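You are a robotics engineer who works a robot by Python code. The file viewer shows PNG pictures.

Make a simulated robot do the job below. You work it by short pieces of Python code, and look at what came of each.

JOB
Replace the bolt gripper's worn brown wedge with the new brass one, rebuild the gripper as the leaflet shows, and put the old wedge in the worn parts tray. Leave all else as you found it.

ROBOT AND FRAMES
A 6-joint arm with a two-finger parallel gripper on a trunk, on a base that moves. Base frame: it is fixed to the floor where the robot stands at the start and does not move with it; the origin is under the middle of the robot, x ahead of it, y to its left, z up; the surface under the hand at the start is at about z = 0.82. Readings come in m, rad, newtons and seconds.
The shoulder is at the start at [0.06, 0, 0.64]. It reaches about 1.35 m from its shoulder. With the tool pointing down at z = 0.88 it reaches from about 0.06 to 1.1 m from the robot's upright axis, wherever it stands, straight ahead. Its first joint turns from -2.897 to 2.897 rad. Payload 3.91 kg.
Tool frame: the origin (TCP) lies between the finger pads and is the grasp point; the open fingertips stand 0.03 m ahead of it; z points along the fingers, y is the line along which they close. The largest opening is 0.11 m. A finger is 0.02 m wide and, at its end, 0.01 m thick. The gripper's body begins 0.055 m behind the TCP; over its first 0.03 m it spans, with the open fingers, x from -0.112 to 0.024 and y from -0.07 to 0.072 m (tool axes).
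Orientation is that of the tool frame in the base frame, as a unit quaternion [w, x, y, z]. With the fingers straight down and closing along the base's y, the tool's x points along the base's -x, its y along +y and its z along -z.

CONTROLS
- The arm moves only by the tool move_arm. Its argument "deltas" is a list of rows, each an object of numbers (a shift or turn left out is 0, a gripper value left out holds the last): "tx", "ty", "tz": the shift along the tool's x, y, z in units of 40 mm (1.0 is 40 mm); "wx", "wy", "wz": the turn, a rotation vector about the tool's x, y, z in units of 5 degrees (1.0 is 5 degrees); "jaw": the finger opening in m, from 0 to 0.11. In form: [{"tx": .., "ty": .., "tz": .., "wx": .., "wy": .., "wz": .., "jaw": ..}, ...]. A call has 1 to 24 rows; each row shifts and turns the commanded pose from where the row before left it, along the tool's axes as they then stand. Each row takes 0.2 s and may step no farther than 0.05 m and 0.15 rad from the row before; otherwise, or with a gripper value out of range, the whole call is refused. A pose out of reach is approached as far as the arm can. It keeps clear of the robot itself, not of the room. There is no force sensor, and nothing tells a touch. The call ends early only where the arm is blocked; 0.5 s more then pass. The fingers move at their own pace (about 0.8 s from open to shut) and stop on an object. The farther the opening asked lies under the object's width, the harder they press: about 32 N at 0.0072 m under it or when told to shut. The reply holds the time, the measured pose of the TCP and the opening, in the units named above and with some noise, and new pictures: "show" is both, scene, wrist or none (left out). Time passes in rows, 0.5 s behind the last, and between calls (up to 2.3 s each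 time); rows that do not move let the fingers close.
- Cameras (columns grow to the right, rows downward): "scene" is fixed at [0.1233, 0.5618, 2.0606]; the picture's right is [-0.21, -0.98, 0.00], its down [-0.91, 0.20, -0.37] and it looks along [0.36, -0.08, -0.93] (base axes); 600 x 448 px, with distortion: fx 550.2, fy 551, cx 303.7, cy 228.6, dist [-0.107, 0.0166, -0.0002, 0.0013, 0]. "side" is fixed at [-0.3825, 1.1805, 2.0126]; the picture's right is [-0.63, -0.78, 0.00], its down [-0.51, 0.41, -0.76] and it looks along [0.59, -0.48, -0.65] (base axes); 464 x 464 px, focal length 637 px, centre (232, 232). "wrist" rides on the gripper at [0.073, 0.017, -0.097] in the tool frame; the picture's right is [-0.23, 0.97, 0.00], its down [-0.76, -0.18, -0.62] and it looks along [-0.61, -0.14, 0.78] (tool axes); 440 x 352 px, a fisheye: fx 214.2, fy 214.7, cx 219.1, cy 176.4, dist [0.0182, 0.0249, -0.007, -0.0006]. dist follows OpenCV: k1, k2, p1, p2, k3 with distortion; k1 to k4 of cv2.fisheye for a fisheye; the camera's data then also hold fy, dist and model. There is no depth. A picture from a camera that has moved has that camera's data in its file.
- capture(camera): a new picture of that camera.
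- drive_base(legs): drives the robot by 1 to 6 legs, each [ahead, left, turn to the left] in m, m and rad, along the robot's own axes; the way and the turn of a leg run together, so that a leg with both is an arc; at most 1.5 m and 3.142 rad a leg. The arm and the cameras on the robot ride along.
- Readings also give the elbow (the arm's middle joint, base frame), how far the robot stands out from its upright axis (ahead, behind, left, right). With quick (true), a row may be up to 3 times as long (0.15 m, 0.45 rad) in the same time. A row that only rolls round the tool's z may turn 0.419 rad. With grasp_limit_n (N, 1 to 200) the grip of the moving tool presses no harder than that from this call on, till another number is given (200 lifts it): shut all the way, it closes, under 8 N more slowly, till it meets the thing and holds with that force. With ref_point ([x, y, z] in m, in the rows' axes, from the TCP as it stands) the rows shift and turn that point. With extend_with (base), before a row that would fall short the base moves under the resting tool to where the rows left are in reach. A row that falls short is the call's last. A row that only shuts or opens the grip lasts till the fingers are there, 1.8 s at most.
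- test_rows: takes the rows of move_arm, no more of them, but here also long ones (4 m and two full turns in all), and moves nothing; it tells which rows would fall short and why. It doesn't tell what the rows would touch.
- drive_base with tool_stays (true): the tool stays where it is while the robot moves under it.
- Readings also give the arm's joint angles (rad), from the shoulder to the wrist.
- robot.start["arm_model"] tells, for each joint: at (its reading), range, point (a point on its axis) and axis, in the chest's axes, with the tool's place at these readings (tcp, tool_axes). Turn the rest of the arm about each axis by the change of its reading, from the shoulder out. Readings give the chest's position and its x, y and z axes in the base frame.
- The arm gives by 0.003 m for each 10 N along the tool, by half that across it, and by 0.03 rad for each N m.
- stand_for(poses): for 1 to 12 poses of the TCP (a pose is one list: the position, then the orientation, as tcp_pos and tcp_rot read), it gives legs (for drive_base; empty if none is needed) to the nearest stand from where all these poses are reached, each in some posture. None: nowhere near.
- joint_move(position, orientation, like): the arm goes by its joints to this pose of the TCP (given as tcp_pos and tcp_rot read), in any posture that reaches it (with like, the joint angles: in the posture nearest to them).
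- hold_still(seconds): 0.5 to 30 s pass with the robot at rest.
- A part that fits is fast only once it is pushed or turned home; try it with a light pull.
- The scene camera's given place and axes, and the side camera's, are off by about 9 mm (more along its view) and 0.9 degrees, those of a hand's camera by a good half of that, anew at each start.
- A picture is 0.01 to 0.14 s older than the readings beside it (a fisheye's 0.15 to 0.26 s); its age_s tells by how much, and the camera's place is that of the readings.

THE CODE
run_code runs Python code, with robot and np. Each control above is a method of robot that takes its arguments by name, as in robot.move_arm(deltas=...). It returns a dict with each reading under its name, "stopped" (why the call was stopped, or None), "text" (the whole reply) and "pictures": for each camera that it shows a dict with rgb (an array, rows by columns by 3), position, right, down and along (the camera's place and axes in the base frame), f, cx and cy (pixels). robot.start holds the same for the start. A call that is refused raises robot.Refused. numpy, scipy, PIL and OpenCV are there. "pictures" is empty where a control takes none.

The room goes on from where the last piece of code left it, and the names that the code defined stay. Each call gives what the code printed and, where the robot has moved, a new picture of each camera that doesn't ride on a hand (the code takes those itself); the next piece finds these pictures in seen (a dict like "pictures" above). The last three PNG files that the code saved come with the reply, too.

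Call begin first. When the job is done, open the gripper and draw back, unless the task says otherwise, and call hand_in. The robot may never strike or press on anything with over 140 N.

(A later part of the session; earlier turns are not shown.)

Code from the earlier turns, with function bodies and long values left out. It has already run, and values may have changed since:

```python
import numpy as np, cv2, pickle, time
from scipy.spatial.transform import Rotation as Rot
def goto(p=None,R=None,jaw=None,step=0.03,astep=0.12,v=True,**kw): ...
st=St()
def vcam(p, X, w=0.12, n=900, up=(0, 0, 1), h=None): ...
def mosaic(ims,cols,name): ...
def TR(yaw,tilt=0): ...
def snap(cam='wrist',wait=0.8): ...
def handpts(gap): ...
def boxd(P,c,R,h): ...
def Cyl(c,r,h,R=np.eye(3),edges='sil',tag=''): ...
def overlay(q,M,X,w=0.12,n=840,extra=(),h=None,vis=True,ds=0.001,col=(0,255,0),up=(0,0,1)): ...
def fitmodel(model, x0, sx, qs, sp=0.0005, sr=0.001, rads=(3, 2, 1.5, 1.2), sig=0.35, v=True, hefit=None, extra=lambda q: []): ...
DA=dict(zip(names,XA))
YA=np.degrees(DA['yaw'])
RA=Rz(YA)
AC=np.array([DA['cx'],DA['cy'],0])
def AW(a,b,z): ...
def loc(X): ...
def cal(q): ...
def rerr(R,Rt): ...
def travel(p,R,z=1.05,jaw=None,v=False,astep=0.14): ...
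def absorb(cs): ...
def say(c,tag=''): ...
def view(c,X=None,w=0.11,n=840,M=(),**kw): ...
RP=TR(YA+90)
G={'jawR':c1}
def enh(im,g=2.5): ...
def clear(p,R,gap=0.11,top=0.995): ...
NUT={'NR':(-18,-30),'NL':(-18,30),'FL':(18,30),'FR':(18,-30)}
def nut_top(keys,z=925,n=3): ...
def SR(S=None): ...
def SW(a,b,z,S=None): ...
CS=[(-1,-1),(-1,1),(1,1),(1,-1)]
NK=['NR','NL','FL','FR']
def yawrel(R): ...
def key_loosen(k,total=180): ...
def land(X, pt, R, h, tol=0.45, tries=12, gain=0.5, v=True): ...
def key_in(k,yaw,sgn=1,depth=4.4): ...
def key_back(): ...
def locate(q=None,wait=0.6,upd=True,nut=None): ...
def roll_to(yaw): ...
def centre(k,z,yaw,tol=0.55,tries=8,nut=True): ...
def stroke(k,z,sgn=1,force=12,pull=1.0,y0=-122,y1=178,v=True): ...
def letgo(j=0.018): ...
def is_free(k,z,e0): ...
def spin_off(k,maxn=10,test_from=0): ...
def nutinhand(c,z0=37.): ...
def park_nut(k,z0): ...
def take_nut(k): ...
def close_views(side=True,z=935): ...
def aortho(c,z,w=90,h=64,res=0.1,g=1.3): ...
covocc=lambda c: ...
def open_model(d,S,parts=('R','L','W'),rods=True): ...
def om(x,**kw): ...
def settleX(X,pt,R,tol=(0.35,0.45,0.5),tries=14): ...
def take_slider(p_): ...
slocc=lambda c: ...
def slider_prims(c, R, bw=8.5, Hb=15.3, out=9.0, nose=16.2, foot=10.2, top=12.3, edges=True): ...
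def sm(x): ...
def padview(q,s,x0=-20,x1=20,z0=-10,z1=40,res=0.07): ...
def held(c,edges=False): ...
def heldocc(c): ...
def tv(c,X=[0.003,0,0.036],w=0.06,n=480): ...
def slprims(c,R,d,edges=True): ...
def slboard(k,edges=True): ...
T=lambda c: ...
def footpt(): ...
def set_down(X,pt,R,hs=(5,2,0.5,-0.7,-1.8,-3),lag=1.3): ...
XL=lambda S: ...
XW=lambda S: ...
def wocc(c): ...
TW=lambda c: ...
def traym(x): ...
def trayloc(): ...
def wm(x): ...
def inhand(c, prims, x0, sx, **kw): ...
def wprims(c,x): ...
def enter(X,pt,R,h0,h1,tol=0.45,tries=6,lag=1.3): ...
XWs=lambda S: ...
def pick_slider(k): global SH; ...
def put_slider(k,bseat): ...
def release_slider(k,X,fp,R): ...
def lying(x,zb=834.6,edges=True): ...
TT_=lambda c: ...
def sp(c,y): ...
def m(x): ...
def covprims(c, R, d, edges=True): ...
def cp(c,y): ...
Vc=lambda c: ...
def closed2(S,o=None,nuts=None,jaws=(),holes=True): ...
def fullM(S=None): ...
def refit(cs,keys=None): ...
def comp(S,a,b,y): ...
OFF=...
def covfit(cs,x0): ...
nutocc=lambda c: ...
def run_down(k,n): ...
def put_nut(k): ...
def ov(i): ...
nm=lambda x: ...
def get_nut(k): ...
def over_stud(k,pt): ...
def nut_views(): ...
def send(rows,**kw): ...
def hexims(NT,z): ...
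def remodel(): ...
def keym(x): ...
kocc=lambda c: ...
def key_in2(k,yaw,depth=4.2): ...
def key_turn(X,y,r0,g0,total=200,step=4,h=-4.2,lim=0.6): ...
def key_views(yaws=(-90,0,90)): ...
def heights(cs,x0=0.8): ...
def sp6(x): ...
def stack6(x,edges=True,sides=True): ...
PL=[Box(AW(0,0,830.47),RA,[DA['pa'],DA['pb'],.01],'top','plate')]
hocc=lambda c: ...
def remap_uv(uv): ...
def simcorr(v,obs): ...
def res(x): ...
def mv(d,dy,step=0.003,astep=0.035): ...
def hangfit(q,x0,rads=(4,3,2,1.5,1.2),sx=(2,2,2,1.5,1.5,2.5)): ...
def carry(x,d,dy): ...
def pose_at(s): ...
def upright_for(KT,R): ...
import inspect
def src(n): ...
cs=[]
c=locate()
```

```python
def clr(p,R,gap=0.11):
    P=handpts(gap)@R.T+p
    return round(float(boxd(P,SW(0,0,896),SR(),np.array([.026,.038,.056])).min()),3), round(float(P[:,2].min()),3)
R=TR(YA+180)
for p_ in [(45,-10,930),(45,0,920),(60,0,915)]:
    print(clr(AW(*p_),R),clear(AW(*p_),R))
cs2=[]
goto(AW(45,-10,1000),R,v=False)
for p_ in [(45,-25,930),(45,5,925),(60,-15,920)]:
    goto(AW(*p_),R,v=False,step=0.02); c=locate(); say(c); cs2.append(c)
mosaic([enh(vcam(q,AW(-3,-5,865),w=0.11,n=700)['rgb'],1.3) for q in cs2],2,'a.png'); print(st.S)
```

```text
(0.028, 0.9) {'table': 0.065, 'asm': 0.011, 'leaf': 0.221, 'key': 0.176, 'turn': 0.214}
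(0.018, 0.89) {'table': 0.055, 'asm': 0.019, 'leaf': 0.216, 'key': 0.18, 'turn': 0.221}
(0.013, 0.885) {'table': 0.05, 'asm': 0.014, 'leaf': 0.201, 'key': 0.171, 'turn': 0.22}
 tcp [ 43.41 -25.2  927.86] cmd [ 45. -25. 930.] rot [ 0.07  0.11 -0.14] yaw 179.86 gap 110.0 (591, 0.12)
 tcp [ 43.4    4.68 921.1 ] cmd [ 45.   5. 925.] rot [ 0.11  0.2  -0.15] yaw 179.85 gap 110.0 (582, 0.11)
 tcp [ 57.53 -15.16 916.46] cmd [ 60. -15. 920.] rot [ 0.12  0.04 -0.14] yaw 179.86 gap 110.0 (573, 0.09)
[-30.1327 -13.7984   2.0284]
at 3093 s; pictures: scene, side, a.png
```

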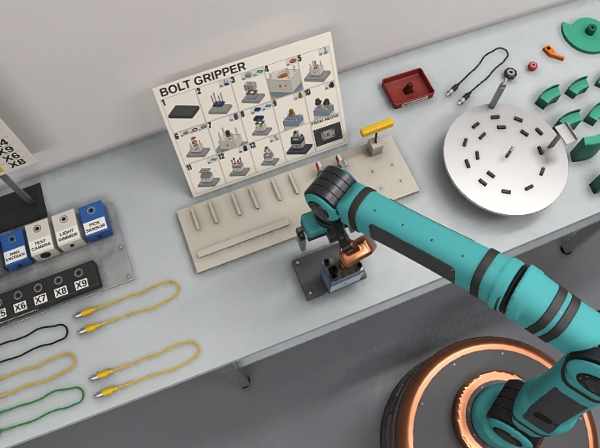

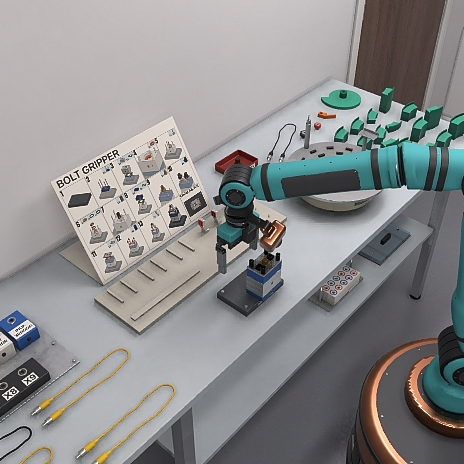

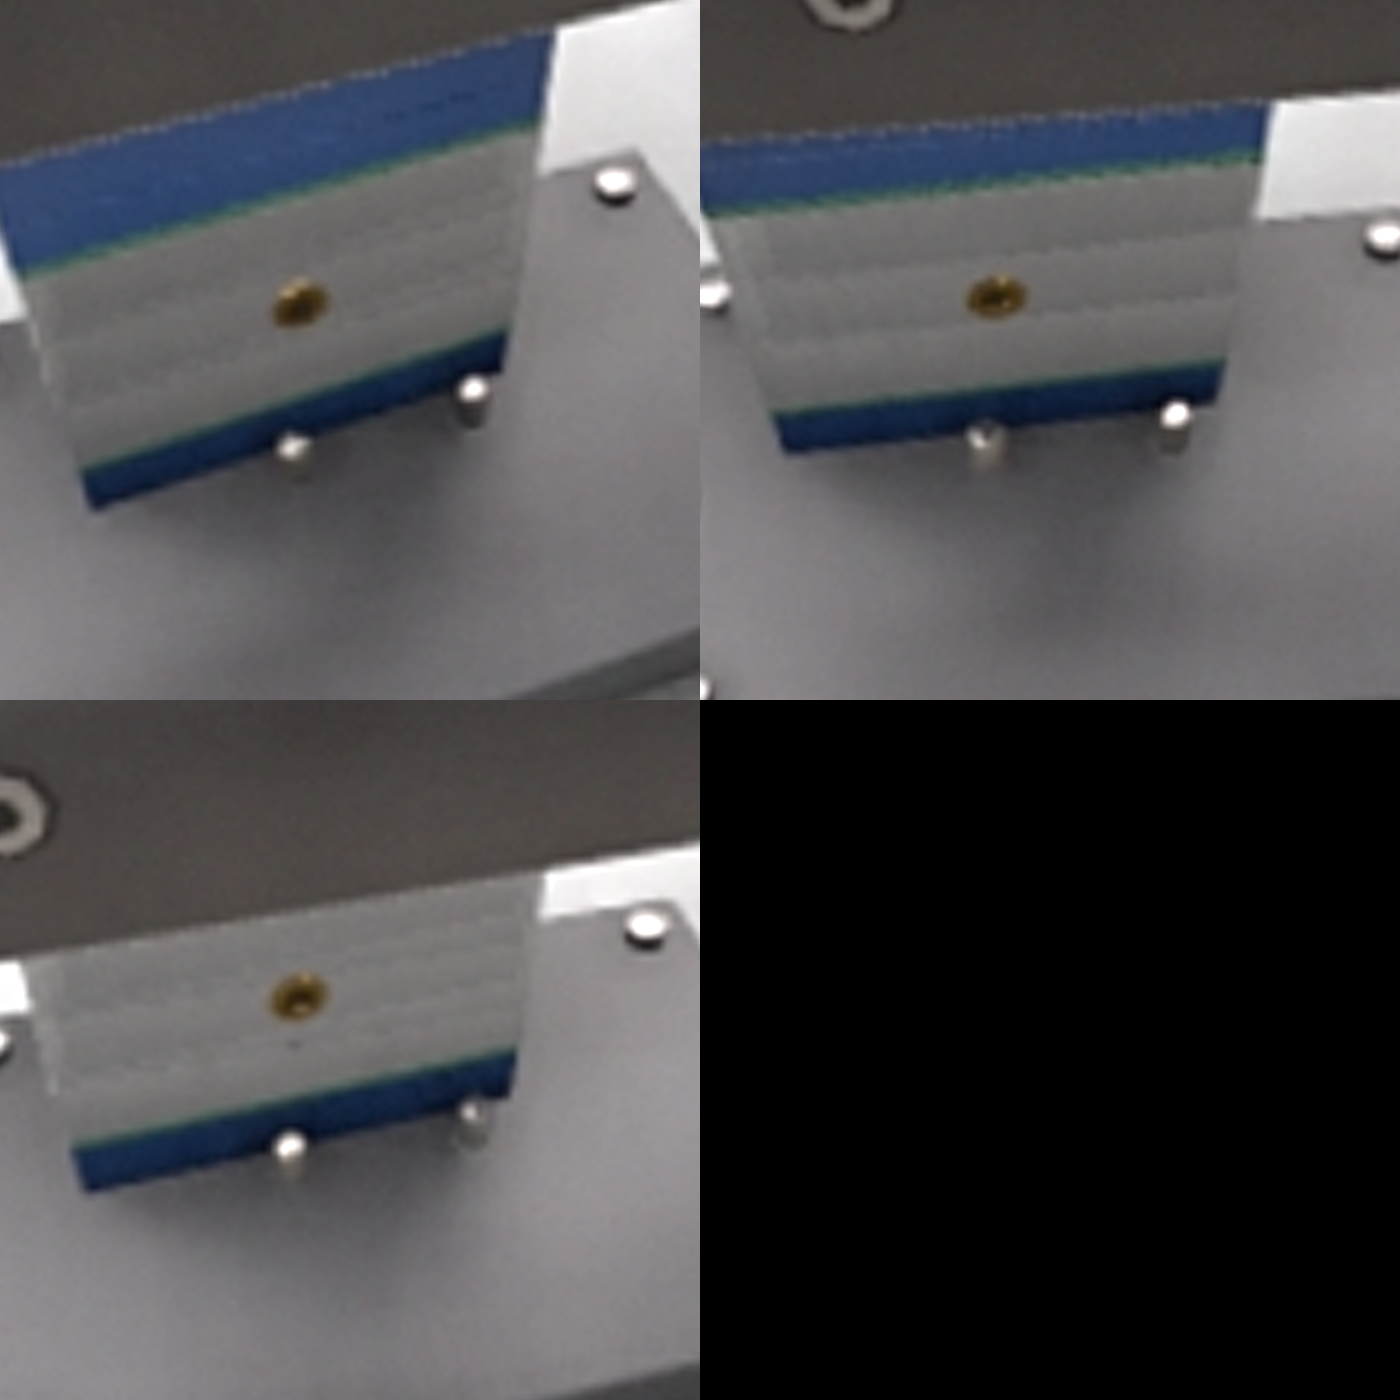

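```python
goto(AW(45,-10,1000),R,v=False)
def pins(x): return [Cyl(AW(x[0],x[1],840.5),x[4]/1000,x[5]/1000,edges='all',tag='pin'),Cyl(AW(x[2],x[3],840.5),x[4]/1000,x[5]/1000,edges='all',tag='pin')]
x=np.array([0,-18.4,0,18.4,2.5,7])
ims=[]
for q in cs2:
    for b in (-18.4,18.4):
        ims.append(overlay(q,pins(x)+st.M,AW(0,b,844),w=0.03,n=450))
print(type(ims[0]))
mosaic([i if isinstance(i,np.ndarray) else np.array(i) for i in ims],2,'a.png')
```

```text
<class 'numpy.ndarray'>
at 3094 s; pictures: scene, side, a.png
```

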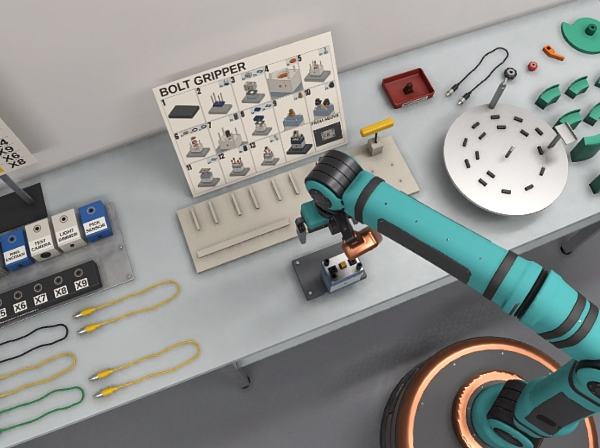

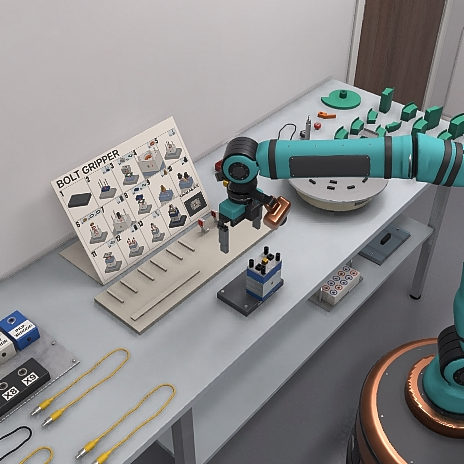

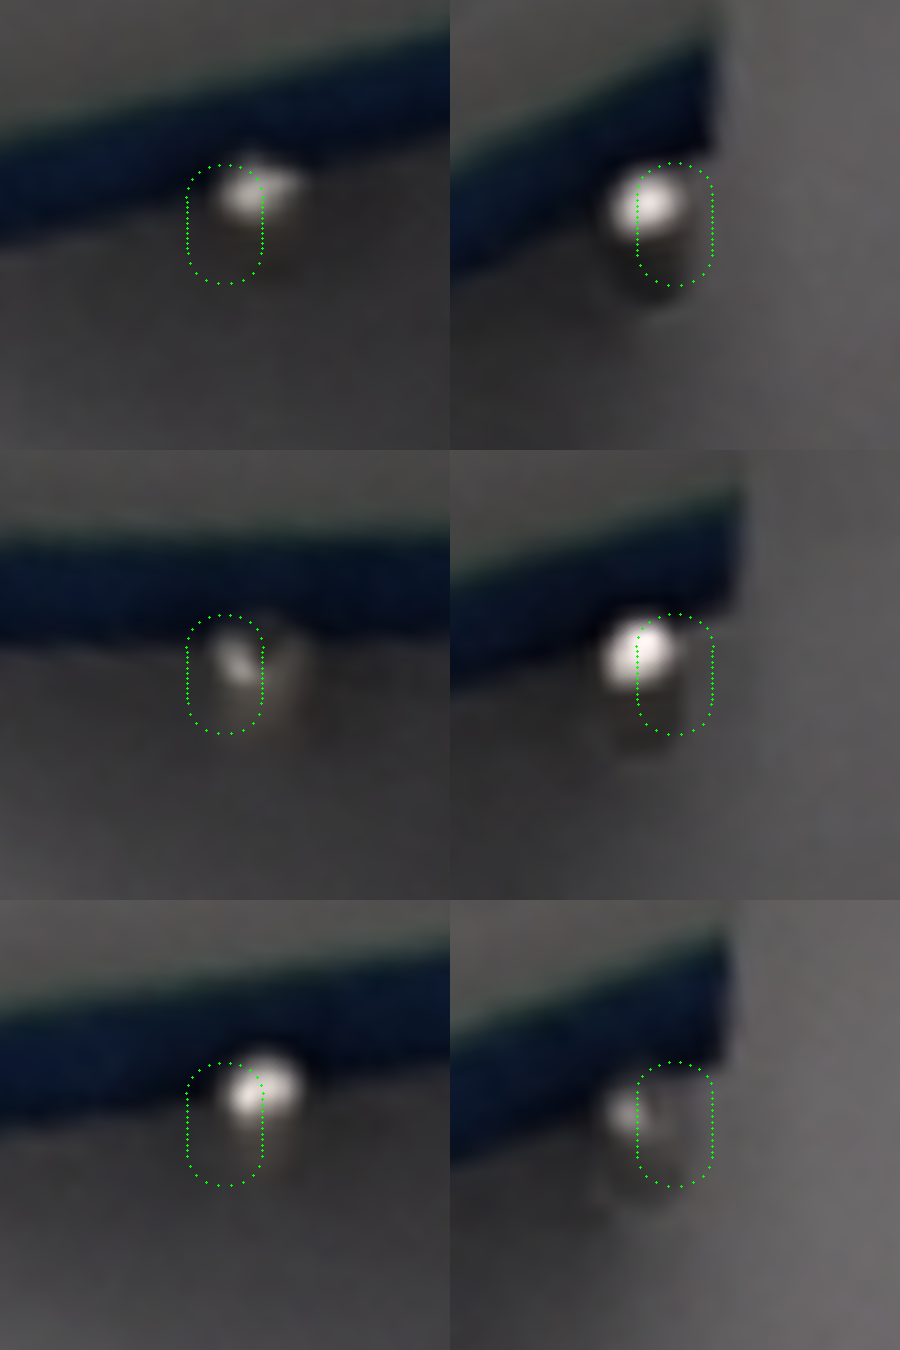

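```python
def hfit(x0,q=None,rads=(3,2.2,1.5,1.2),sx=(1.5,1.5,1.5,1,1,1.5),v=True,wait=0.6):
    q=q or cal(snap(wait=wait))
    f=fitmodel(lambda x:stack6(x)+PL+st.BM+list(st.more),np.array(x0,float),np.array(sx,float),[q],rads=rads,extra=lambda c:[],v=False); x=f['x']; c=f['cams'][0]; P,R=sp6(x)
    c['x']=x; c['rel']=(c['tR'].T@(P-c['tp']),c['tR'].T@R); c['fit']=(f['n'],round(float(f['mad']),2))
    if v: print('stack',x.round(2),'sd',np.round(f['sd'],2) if 'sd' in f else '','n',f['n'],'| tcp',loc(c['tp']),'cmd',loc(st.p),'rel',(c['rel'][0]*1000).round(2),'rot',np.round(RA.T@rerr(c['tR'],st.R),2),'gap %.1f'%(c['gap']*1000))
    st.c=c; return c
Rg=TR(YA+90+st.S[2]); 
travel(SW(0,0,1000),Rg,z=1.0,jaw=0.075); send([{'jaw':0.075}]); c=locate(); absorb([c]); say(c)
goto(SW(0,0,985),Rg,v=False); c=locate(); say(c); print(st.S)
goto(SW(0,0,960),Rg,v=False,step=0.01); c=locate(); say(c); print(st.S)
goto(SW(0,0,935),Rg,v=False,step=0.01); c=locate(); say(c); print(st.S)
absorb([c])
goto(SW(0,0,920),Rg,v=False,step=0.005); c=locate(); say(c); print(st.S)
c2=hfit(np.r_[st.S[:2],840.5,0,0,st.S[2]],cal(st.pics[-1]))
mosaic([cv2.resize(c['rgb'],(880,704)),overlay(c2,stack6(c2['x'])+PL,SW(0,-20,890),w=0.18,n=704)[:704,:704] if False else cv2.resize(overlay(c2,stack6(c2['x'])+PL,SW(0,-20,890),w=0.18,n=880),(880,880))[88:792]],2,'a.png')
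```

```text
tcp [-30.61 -14.5  998.49] cmd [ -30.13  -13.8  1000.  ] rot [-0.12  0.01  0.04] yaw 92.07 gap 75.0 (1096, 0.14)
 tcp [-31.32 -15.   986.66] cmd [-30.44 -14.   985.  ] rot [ 0.23 -0.09  0.05] yaw 92.08 gap 75.0 (1091, 0.15)
[-30.3753 -13.8472   2.2044]
 tcp [-33.36 -15.61 960.35] cmd [-30.38 -13.85 960.  ] rot [ 0.29 -0.05  0.06] yaw 92.09 gap 75.0 (970, 0.14)
[-30.3493 -13.9516   2.0296]
 tcp [-31.75 -14.79 934.6 ] cmd [-30.35 -13.95 935.  ] rot [ 0.3  -0.04  0.03] yaw 92.06 gap 75.0 (740, 0.11)
[-30.08   -13.7333   1.6151]
 tcp [-30.79 -13.85 921.42] cmd [-30.08 -13.73 920.  ] rot [-0.21  0.27  0.06] yaw 92.09 gap 75.0 (669, 0.11)
[-29.8848 -13.8962   1.4298]
stack [-29.49 -14.48 839.86  -0.18  -0.35   1.9 ] sd  n 745 | tcp [-30.66 -13.83 920.92] cmd [-30.08 -13.73 920.  ] rel [ 0.42 -1.43 81.06] rot [-0.2   0.2   0.07] gap 75.0
at 3105 s; pictures: scene, side, a.png
```

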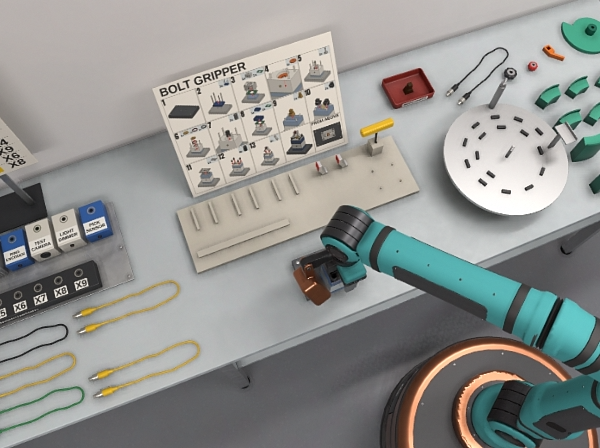

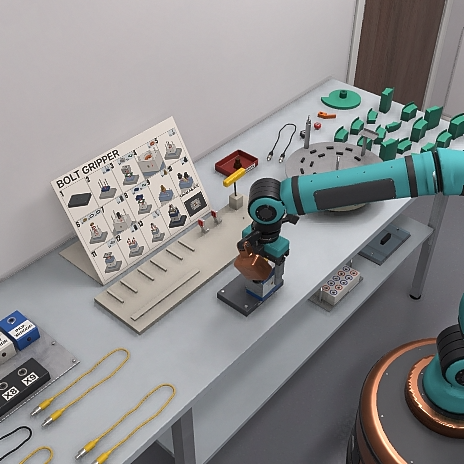

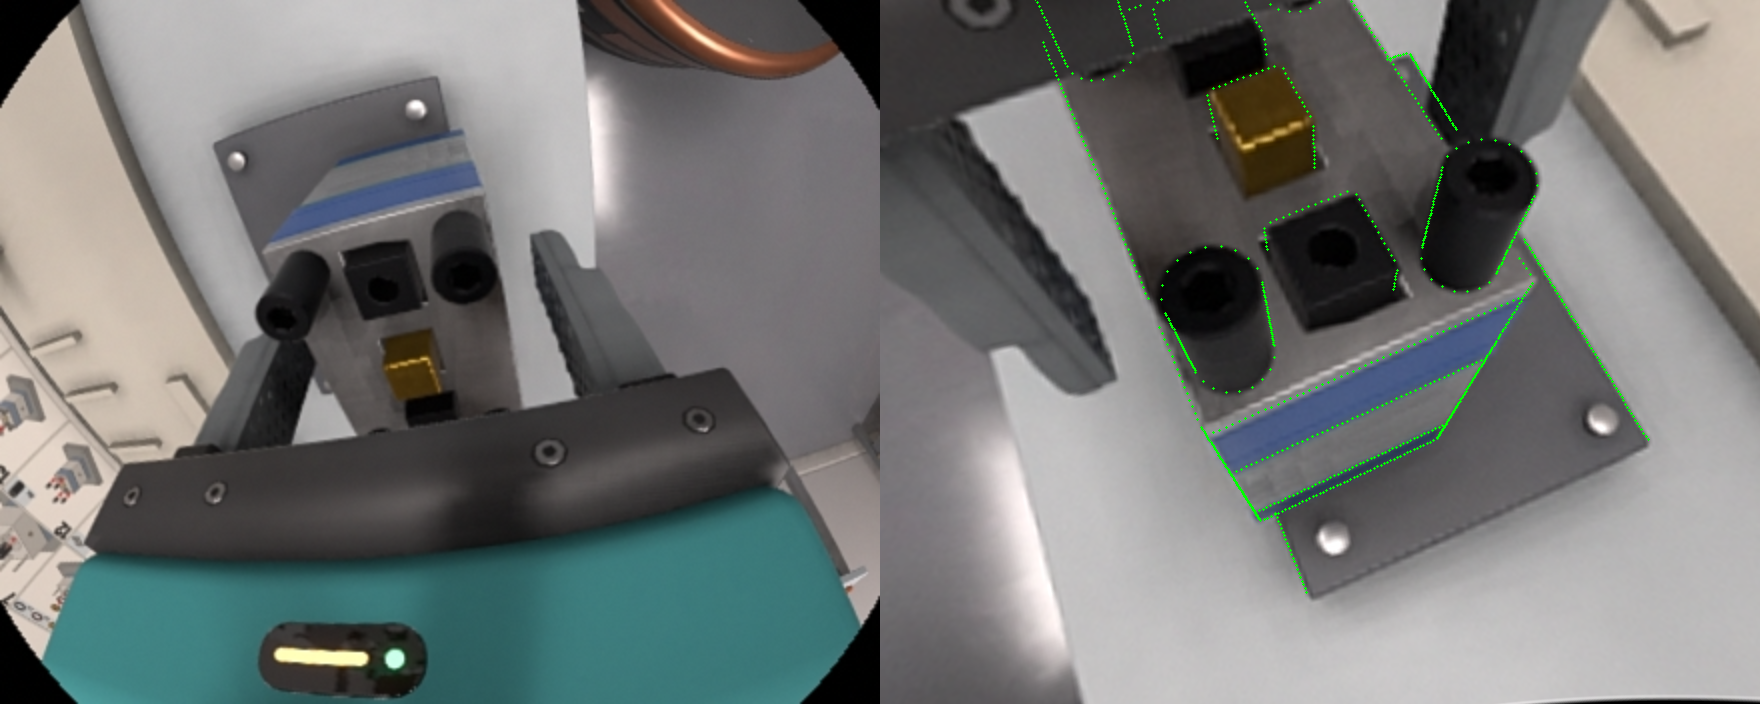

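```python
goto(st.p+RA@np.array([1.0,0,0])/1000+[0,0,0.002],Rg,v=False); goto(st.p-[0,0,0.002],Rg,v=False)
xs=np.r_[-30.1,-13.9,840.5,0,0,2.0]
pre=[hfit(xs) for i in range(3)]
send([{'jaw':0.058}]); c=hfit(xs)
send([{'jaw':0.0}],grasp_limit_n=200); 
on=[hfit(xs) for i in range(3)]
mosaic([cv2.resize(on[-1]['rgb'],(880,704))],1,'a.png')
```

```text
stack [-29.39 -14.2  839.89  -0.14  -0.41   1.72] sd  n 750 | tcp [-29.77 -13.72 920.58] cmd [-29.08 -13.73 920.  ] rel [ 0.21 -0.61 80.69] rot [-0.21  0.17  0.02] gap 75.0
stack [-29.41 -14.23 839.85  -0.15  -0.39   1.74] sd  n 746 | tcp [-29.77 -13.71 920.61] cmd [-29.08 -13.73 920.  ] rel [ 0.24 -0.59 80.76] rot [-0.21  0.17  0.02] gap 75.0
stack [-29.42 -14.23 839.84  -0.15  -0.4    1.74] sd  n 753 | tcp [-29.77 -13.73 920.59] cmd [-29.08 -13.73 920.  ] rel [ 0.23 -0.57 80.75] rot [-0.21  0.17  0.02] gap 75.0
stack [-29.25 -14.07 840.16  -0.09  -0.58   1.87] sd  n 760 | tcp [-29.96 -13.32 920.14] cmd [-29.08 -13.73 920.  ] rel [ 0.4  -1.   79.97] rot [-0.28  0.22 -0.01] gap 58.2
stack [-29.71 -14.15 840.58  -0.01  -0.51   2.1 ] sd  n 770 | tcp [-29.76 -13.34 920.34] cmd [-29.08 -13.73 920.  ] rel [ 0.64 -0.34 79.76] rot [-0.13  0.23 -0.01] gap 51.9
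stack [-29.69 -14.12 840.52  -0.01  -0.52   2.12] sd  n 777 | tcp [-29.75 -13.32 920.33] cmd [-29.08 -13.73 920.  ] rel [ 0.63 -0.37 79.81] rot [-0.13  0.24 -0.01] gap 51.9
stack [-29.63 -14.12 840.56   0.01  -0.56   2.12] sd  n 776 | tcp [-29.75 -13.33 920.34] cmd [-29.08 -13.73 920.  ] rel [ 0.62 -0.42 79.77] rot [-0.13  0.24 -0.01] gap 51.9
at 3112 s; pictures: scene, side, a.png
```

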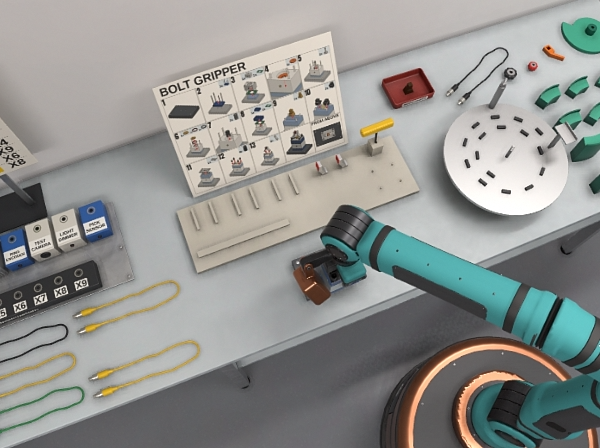

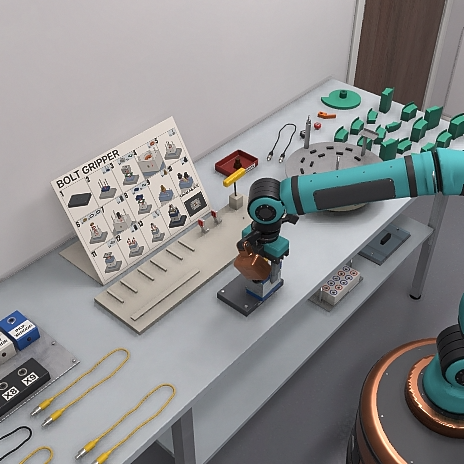

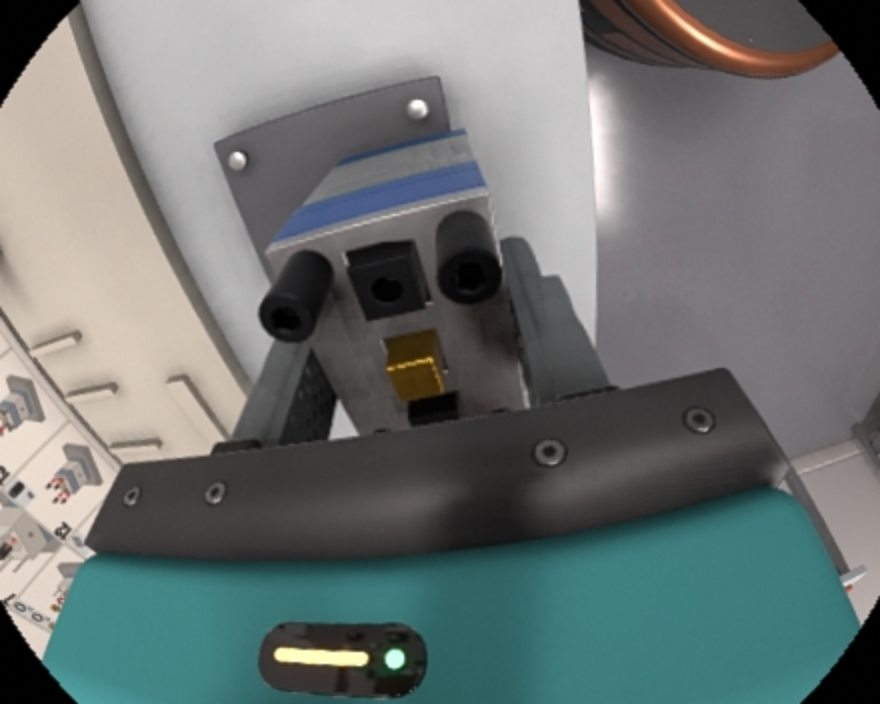

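```python
x_on=np.mean([c['x'] for c in on],0); rel0=on[-1]['rel']; p_on=st.p.copy()
def hx(q,rel=None):
    rel=rel or st.rel
    P=q['tp']+q['tR']@rel[0]; R=q['tR']@rel[1]
    return np.r_[(P-AC)@RA*1000,np.degrees(Rot.from_matrix(RA.T@R).as_rotvec())]
st.rel=rel0; st.dp=np.zeros(3)
def hloc(v=True,wait=0.6):
    q=cal(snap(wait=wait)); c=hfit(hx(q),q,v=v); return c
for h in (2,4,7,11,16):
    goto(p_on+[0,0,h/1000],Rg,v=False,step=0.003); c=hloc()
    if abs(c['rel'][0][2]-rel0[0][2])>0.002: print('slip'); break
mosaic([cv2.resize(c['rgb'],(880,704))],1,'a.png')
```

```text
stack [-29.64 -14.17 840.34  -0.08  -0.46   2.12] sd  n 773 | tcp [-29.59 -13.24 920.06] cmd [-29.08 -13.73 922.  ] rel [ 0.66 -0.28 79.73] rot [-0.2   0.26  0.01] gap 51.9
stack [-28.87 -14.14 840.27  -0.08  -0.53   2.1 ] sd  n 782 | tcp [-28.96 -13.2  919.99] cmd [-29.08 -13.73 924.  ] rel [ 0.65 -0.34 79.72] rot [-0.21  0.2  -0.02] gap 51.9
stack [-29.36 -13.89 843.6   -0.02  -0.44   2.12] sd  n 782 | tcp [-29.29 -13.03 923.3 ] cmd [-29.08 -13.73 927.  ] rel [ 0.65 -0.27 79.7 ] rot [-0.16  0.26 -0.01] gap 51.9
stack [-29.87 -14.56 851.9   -0.04  -0.44   2.2 ] sd  n 833 | tcp [-29.77 -13.65 931.56] cmd [-29.08 -13.73 931.  ] rel [ 0.64 -0.21 79.66] rot [-0.2   0.25  0.03] gap 51.9
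stack [-29.23 -13.97 856.49   0.    -0.46   2.19] sd  n 838 | tcp [-29.16 -13.12 936.15] cmd [-29.08 -13.73 936.  ] rel [ 0.62 -0.25 79.66] rot [-0.17  0.24  0.  ] gap 51.9
at 3118 s; pictures: scene, side, a.png
```

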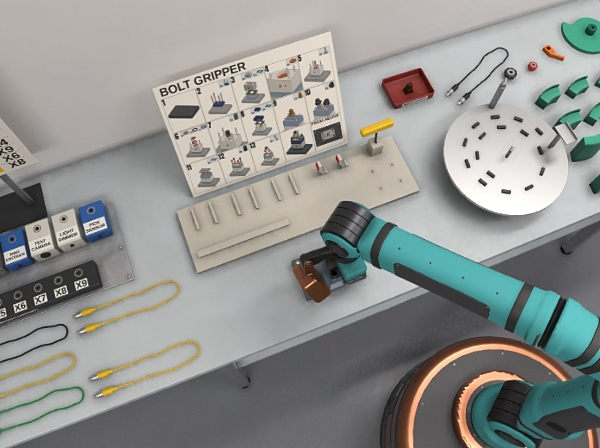

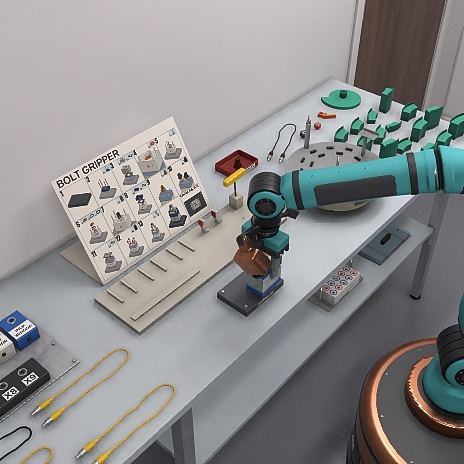

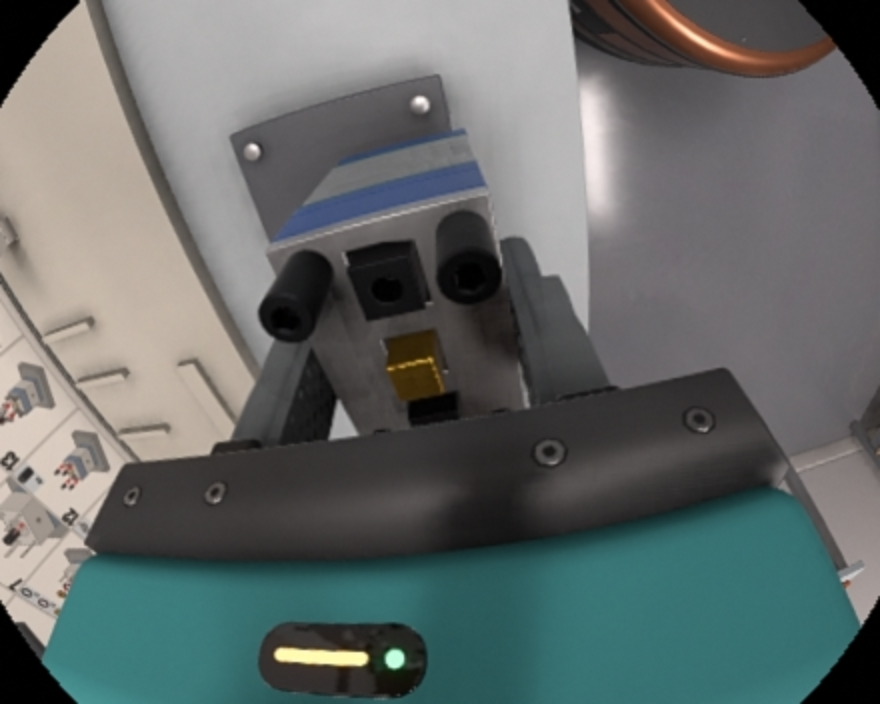

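```python
st.rel=c['rel']
Rg0=TR(YA+90+2.03-2.15)
TGT=np.array([0.5,-0.45])
def base_to(a,b,z,R,step=0.004): goto(AW(a,b,z)-R@st.rel[0],R,v=False,step=step)
base_to(TGT[0],TGT[1],856.5,Rg0,step=0.008)
E=[]
for i in range(4):
    base_to(TGT[0],TGT[1],857,Rg0); base_to(TGT[0],TGT[1],855,Rg0); c=hloc(); E.append(c['x']-np.r_[TGT,855,0,0,0])
print(np.mean(E,0).round(2))
mosaic([cv2.resize(c['rgb'],(880,704))],1,'a.png')
```

```text
stack [ -0.49   0.28 855.26  -0.21  -0.36  -0.26] sd  n 908 | tcp [ -0.22   1.41 934.79] cmd [  0.25   0.17 934.66] rel [ 0.75  0.21 79.54] rot [-0.28  0.04 -0.16] gap 51.9
stack [ -0.3   -0.7  855.25  -0.18  -0.35  -0.27] sd  n 902 | tcp [ -0.03   0.4  934.78] cmd [  0.25   0.17 934.66] rel [ 0.75  0.21 79.53] rot [-0.25  0.04 -0.15] gap 51.9
stack [  0.48  -1.24 855.57  -0.24  -0.33  -0.28] sd  n 905 | tcp [  0.75  -0.07 935.16] cmd [  0.25   0.17 934.66] rel [ 0.74  0.13 79.6 ] rot [-0.31  0.1  -0.16] gap 51.9
stack [  0.63  -0.97 854.35  -0.24  -0.44  -0.35] sd  n 895 | tcp [  0.78   0.21 933.9 ] cmd [  0.25   0.17 934.66] rel [ 0.76  0.11 79.55] rot [-0.3   0.02 -0.16] gap 51.9
[-0.42 -0.21  0.1  -0.21 -0.37 -0.29]
at 3127 s; pictures: scene, side, a.png
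```

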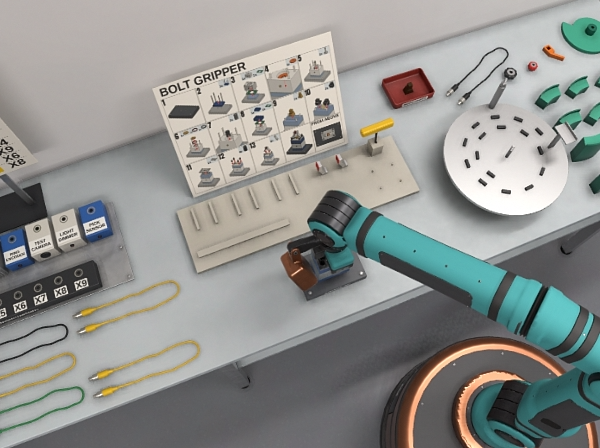

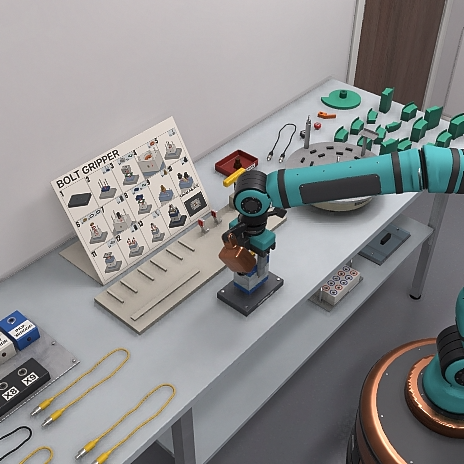

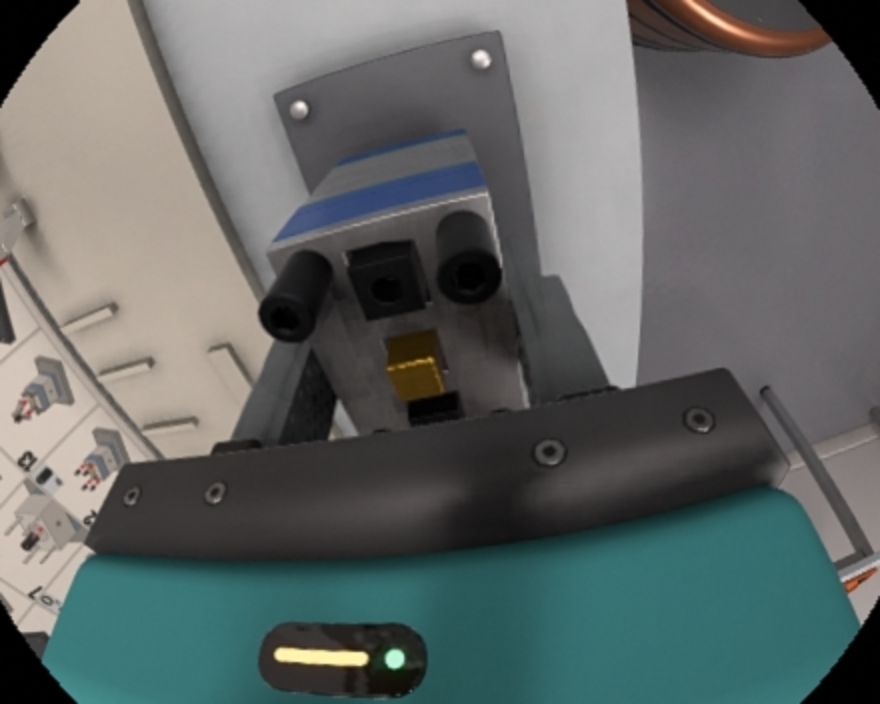

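```python
st.rel=c['rel']; Rg0=TR(YA+90+2.03-2.15+0.25)
TGT=np.array([0.15,-0.35])
off=np.zeros(3)
def hland(z,tol=0.35,tries=10):
    global off
    for i in range(tries):
        base_to(TGT[0]+off[0],TGT[1]+off[1],z+1.5+off[2],Rg0); base_to(TGT[0]+off[0],TGT[1]+off[1],z+off[2],Rg0); c=hloc(v=False); e=c['x'][:3]-np.r_[TGT,z]
        print('land',e.round(2),c['x'][3:].round(2))
        if np.hypot(*e[:2])<tol: break
        off=off-e*[0.4,0.4,0.3]
    return c
c=hland(851.5)
for z in (849,847.5,846,844,842):
    base_to(TGT[0]+off[0],TGT[1]+off[1],z+off[2],Rg0,step=0.002); c=hloc(); print('  z',z,'lag %.1f'%(c['x'][2]-z))
    if c['x'][2]-z>2.0: break
```

```text
land [ 0.1  -0.13  1.04] [-0.21 -0.27 -0.32]
stack [ -0.16  -0.19 849.33  -0.29  -0.34  -0.26] sd  n 865 | tcp [  0.09   1.04 928.9 ] cmd [  0.26   0.41 928.55] rel [ 0.77  0.2  79.58] rot [-0.33  0.03 -0.4 ] gap 51.8
  z 849 lag 0.3
stack [ -0.27   0.03 847.99  -0.28  -0.39  -0.26] sd  n 870 | tcp [ -0.06   1.26 927.54] cmd [  0.26   0.41 927.05] rel [ 0.77  0.26 79.55] rot [-0.33 -0.05 -0.39] gap 51.8
  z 847.5 lag 0.5
stack [  0.08   0.04 847.29  -0.23  -0.58  -0.26] sd  n 865 | tcp [ -0.02   1.17 926.92] cmd [  0.26   0.41 925.55] rel [ 0.78  0.19 79.64] rot [-0.26 -0.22 -0.36] gap 51.8
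  z 846 lag 1.3
stack [  0.11  -0.2  844.55  -0.18  -0.42  -0.27] sd  n 833 | tcp [  0.23   0.88 924.15] cmd [  0.26   0.41 923.55] rel [ 0.77  0.21 79.6 ] rot [-0.22 -0.06 -0.39] gap 51.8
  z 844 lag 0.6
stack [  0.18  -0.36 842.62  -0.13  -0.69  -0.26] sd  n 836 | tcp [ -0.1    0.66 922.24] cmd [  0.26   0.41 921.55] rel [ 0.76  0.12 79.62] rot [-0.19 -0.29 -0.36] gap 51.8
  z 842 lag 0.6
at 3134 s; pictures: scene, side
```

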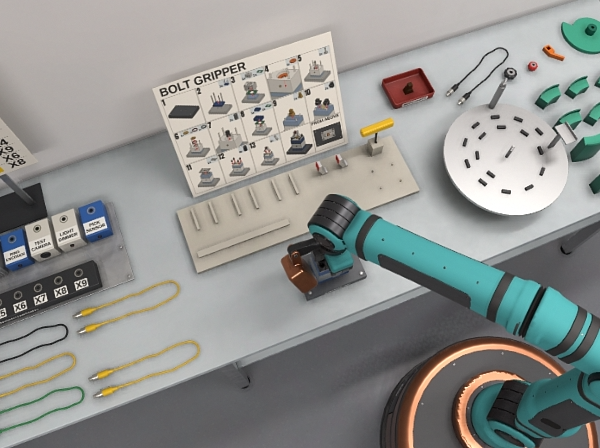

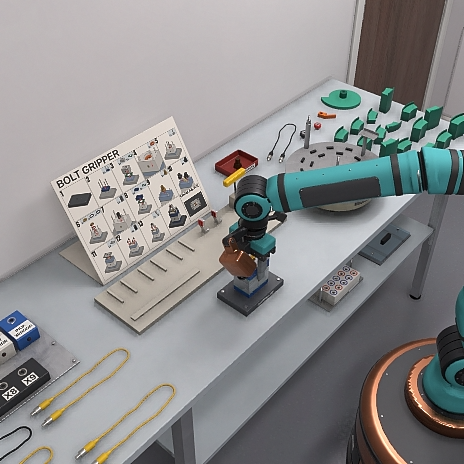

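```python
for z in (840.5,839,837.5,836):
    base_to(TGT[0]+off[0],TGT[1]+off[1],z+off[2],Rg0,step=0.002); c=hloc(); print('  z',z,'lag %.1f'%(c['x'][2]-z))
    if c['x'][2]-z>2.5: break
```

```text
stack [  0.1   -0.34 841.62  -0.35  -0.5   -0.31] sd  n 827 | tcp [  0.09   0.95 921.27] cmd [  0.26   0.41 920.05] rel [ 0.76  0.19 79.65] rot [-0.38 -0.15 -0.38] gap 51.8
  z 840.5 lag 1.1
stack [  0.08  -0.16 840.96  -0.21  -0.36  -0.26] sd  n 825 | tcp [  0.3    0.98 920.53] cmd [  0.26   0.41 918.55] rel [ 0.78  0.21 79.57] rot [-0.26 -0.01 -0.38] gap 51.8
  z 839 lag 2.0
stack [  0.05   0.15 840.82  -0.2   -0.17  -0.2 ] sd  n 827 | tcp [  0.54   1.28 920.4 ] cmd [  0.26   0.41 917.05] rel [ 0.77  0.21 79.58] rot [-0.26  0.2  -0.34] gap 51.8
  z 837.5 lag 3.3
at 3137 s; pictures: scene, side
```

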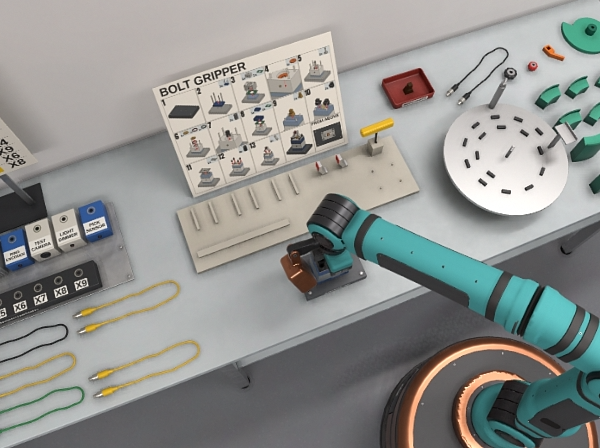

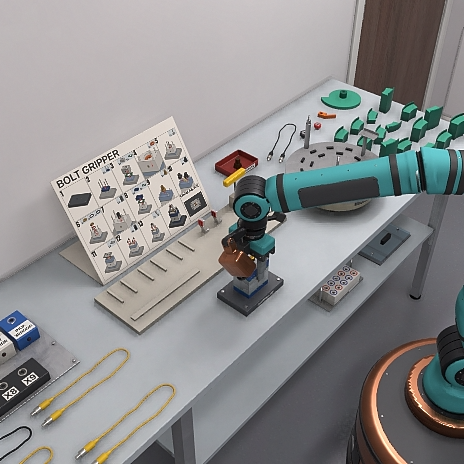

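```python
send([{'jaw':0.056}]); c=hfit(c['x']); send([{'jaw':0.075}]); c=hfit(c['x'])
goto(st.p+[0,0,0.09],v=False,step=0.015); st.S=np.array([0.1,-0.3,-0.2]); remodel(); c=locate(); say(c); absorb([c]); print(st.S)
CV5=close_views(side=False)
f=refit(CV5)
h,f=heights(CV5); print(h)
```

```text
stack [  0.21   0.13 840.49  -0.23  -0.07  -0.36] sd  n 809 | tcp [  0.3    1.61 917.22] cmd [  0.26   0.41 917.05] rel [ 1.09 -0.29 76.73] rot [-0.29  0.28 -0.34] gap 55.7
stack [  0.24   0.1  840.28  -0.27   0.04  -0.5 ] sd  n 800 | tcp [  0.06   1.35 917.77] cmd [  0.26   0.41 917.05] rel [ 1.47 -0.42 77.48] rot [ 0.16  0.18 -0.33] gap 74.9
 tcp [   0.33    1.56 1007.81] cmd [   0.26    0.41 1007.05] rot [ 0.24  0.11 -0.3 ] yaw 89.83 gap 74.9 (1194, 0.15)
[-0.0662  0.1751 -0.1885]
n 4430 mad px 0.15
[ 0.12  0.34 -0.24] {'ca': 0.26, 'cb': -0.32, 'cy': 0.35, 'ba': 0.62, 'bb': -0.36, 'by': 0.27, 'cz': 931.88, 'Ra': -0.07, 'Rb': -24.41, 'La': -0.38, 'Lb': 21.8, 'Wa': -0.17, 'Wb': -1.22, 'bz': 938.64}
[  0.38  -0.21   0.14 931.69   0.11   0.35  -0.2    1.15   1.32   1.4    1.16]
at 3162 s; pictures: scene, side
```

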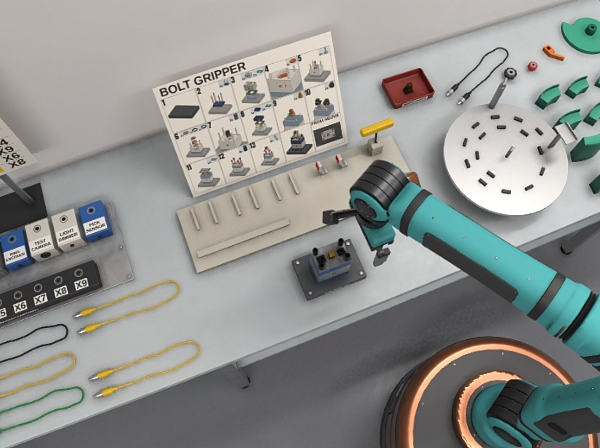

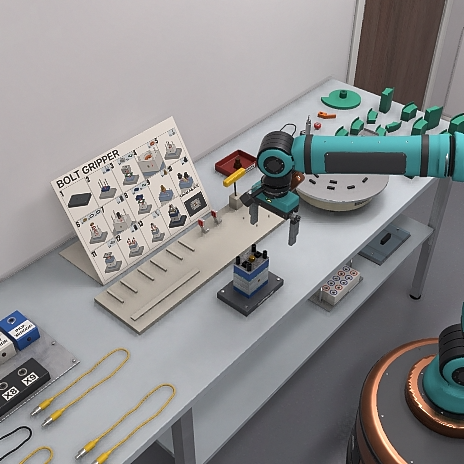

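```python
print(NK,CS,NUT)
for i in range(266,286):
    q=st.pics[i]; p,R=q['cmd']; print(i,loc(p),'yaw %.1f'%yawrel(R),'tilt %.1f'%np.degrees(np.arccos(-R[2,2])),'gap %.0f'%(q['gap']*1000))
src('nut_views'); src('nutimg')
print([k for k in G])
```

```text
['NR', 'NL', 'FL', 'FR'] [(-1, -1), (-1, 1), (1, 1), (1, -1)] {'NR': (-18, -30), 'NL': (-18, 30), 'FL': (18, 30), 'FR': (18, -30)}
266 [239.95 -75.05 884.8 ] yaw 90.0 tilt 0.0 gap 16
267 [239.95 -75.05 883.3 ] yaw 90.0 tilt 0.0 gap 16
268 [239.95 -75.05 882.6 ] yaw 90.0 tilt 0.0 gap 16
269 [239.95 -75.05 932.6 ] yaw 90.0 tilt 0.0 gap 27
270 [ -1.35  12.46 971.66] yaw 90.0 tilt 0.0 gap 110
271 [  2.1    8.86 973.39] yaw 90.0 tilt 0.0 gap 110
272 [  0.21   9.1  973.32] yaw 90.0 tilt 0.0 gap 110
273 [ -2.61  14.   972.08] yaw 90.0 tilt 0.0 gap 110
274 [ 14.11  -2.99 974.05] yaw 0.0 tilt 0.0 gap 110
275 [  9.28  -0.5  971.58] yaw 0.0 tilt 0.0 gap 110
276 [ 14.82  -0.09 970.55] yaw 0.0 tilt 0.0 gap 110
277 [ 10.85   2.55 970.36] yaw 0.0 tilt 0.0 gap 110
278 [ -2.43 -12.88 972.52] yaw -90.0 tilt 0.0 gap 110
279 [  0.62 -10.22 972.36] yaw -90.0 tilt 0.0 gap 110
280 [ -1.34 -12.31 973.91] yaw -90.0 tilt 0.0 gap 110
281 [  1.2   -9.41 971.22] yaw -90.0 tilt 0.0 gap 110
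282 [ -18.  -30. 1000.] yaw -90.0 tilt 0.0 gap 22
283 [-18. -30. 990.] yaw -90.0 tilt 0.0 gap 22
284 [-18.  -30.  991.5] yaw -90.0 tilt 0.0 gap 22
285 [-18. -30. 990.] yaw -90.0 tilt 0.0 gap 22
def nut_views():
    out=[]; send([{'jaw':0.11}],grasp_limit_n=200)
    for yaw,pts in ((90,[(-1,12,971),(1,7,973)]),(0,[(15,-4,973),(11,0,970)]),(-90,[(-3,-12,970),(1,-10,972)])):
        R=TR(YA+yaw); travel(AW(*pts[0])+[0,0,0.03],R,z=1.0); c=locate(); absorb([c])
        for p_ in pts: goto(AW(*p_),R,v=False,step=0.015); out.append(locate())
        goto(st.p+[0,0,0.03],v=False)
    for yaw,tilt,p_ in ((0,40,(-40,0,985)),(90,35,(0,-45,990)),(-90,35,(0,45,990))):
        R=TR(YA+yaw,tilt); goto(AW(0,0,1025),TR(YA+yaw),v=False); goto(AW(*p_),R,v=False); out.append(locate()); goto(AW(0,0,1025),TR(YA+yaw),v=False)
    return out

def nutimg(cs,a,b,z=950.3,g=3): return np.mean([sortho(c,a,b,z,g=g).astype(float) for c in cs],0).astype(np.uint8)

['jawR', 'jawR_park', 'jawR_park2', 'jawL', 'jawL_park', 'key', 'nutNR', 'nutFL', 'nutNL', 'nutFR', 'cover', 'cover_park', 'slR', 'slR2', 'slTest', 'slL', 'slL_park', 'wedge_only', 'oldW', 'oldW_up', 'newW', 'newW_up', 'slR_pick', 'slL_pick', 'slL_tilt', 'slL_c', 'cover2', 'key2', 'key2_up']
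at 3162 s; pictures: none, as the robot has not moved
```

```python
def base_views(idx=range(270,282),order=(-90,0,90)):
    out=[]; send([{'jaw':0.11}],grasp_limit_n=200)
    for yaw in order:
        ps=[st.pics[i]['cmd'][0] for i in idx if abs(yawrel(st.pics[i]['cmd'][1])-yaw)<5]
        R=TR(YA+yaw); travel(ps[0]+[0,0,0.03],R,z=1.0); c=locate(); absorb([c])
        for p_ in ps: goto(p_+[0,0,0.002],R,v=False,step=0.015); goto(p_,R,v=False); out.append(locate())
        goto(st.p+[0,0,0.03],v=False)
    return out
BV1=base_views()
h,f=heights(BV1); print(h)
B0=[cal(st.pics[i]) for i in range(270,282)]
h0,f0=heights(B0); print(h0)
NT1=nut_top(NK)
mosaic(hexims(NT1,950.7),2,'a.png'); print(st.S)
```

```text
[  0.16   0.29   0.3  932.2    0.01   0.39  -0.21   0.86   1.1    1.06   1.  ]
[ -0.16   0.08   0.2  931.84   0.02  -0.08   0.12   0.64   0.62   0.54   0.55]
[ 0.3557  0.4279 -0.2188]
at 3222 s; pictures: scene, side, a.png
```

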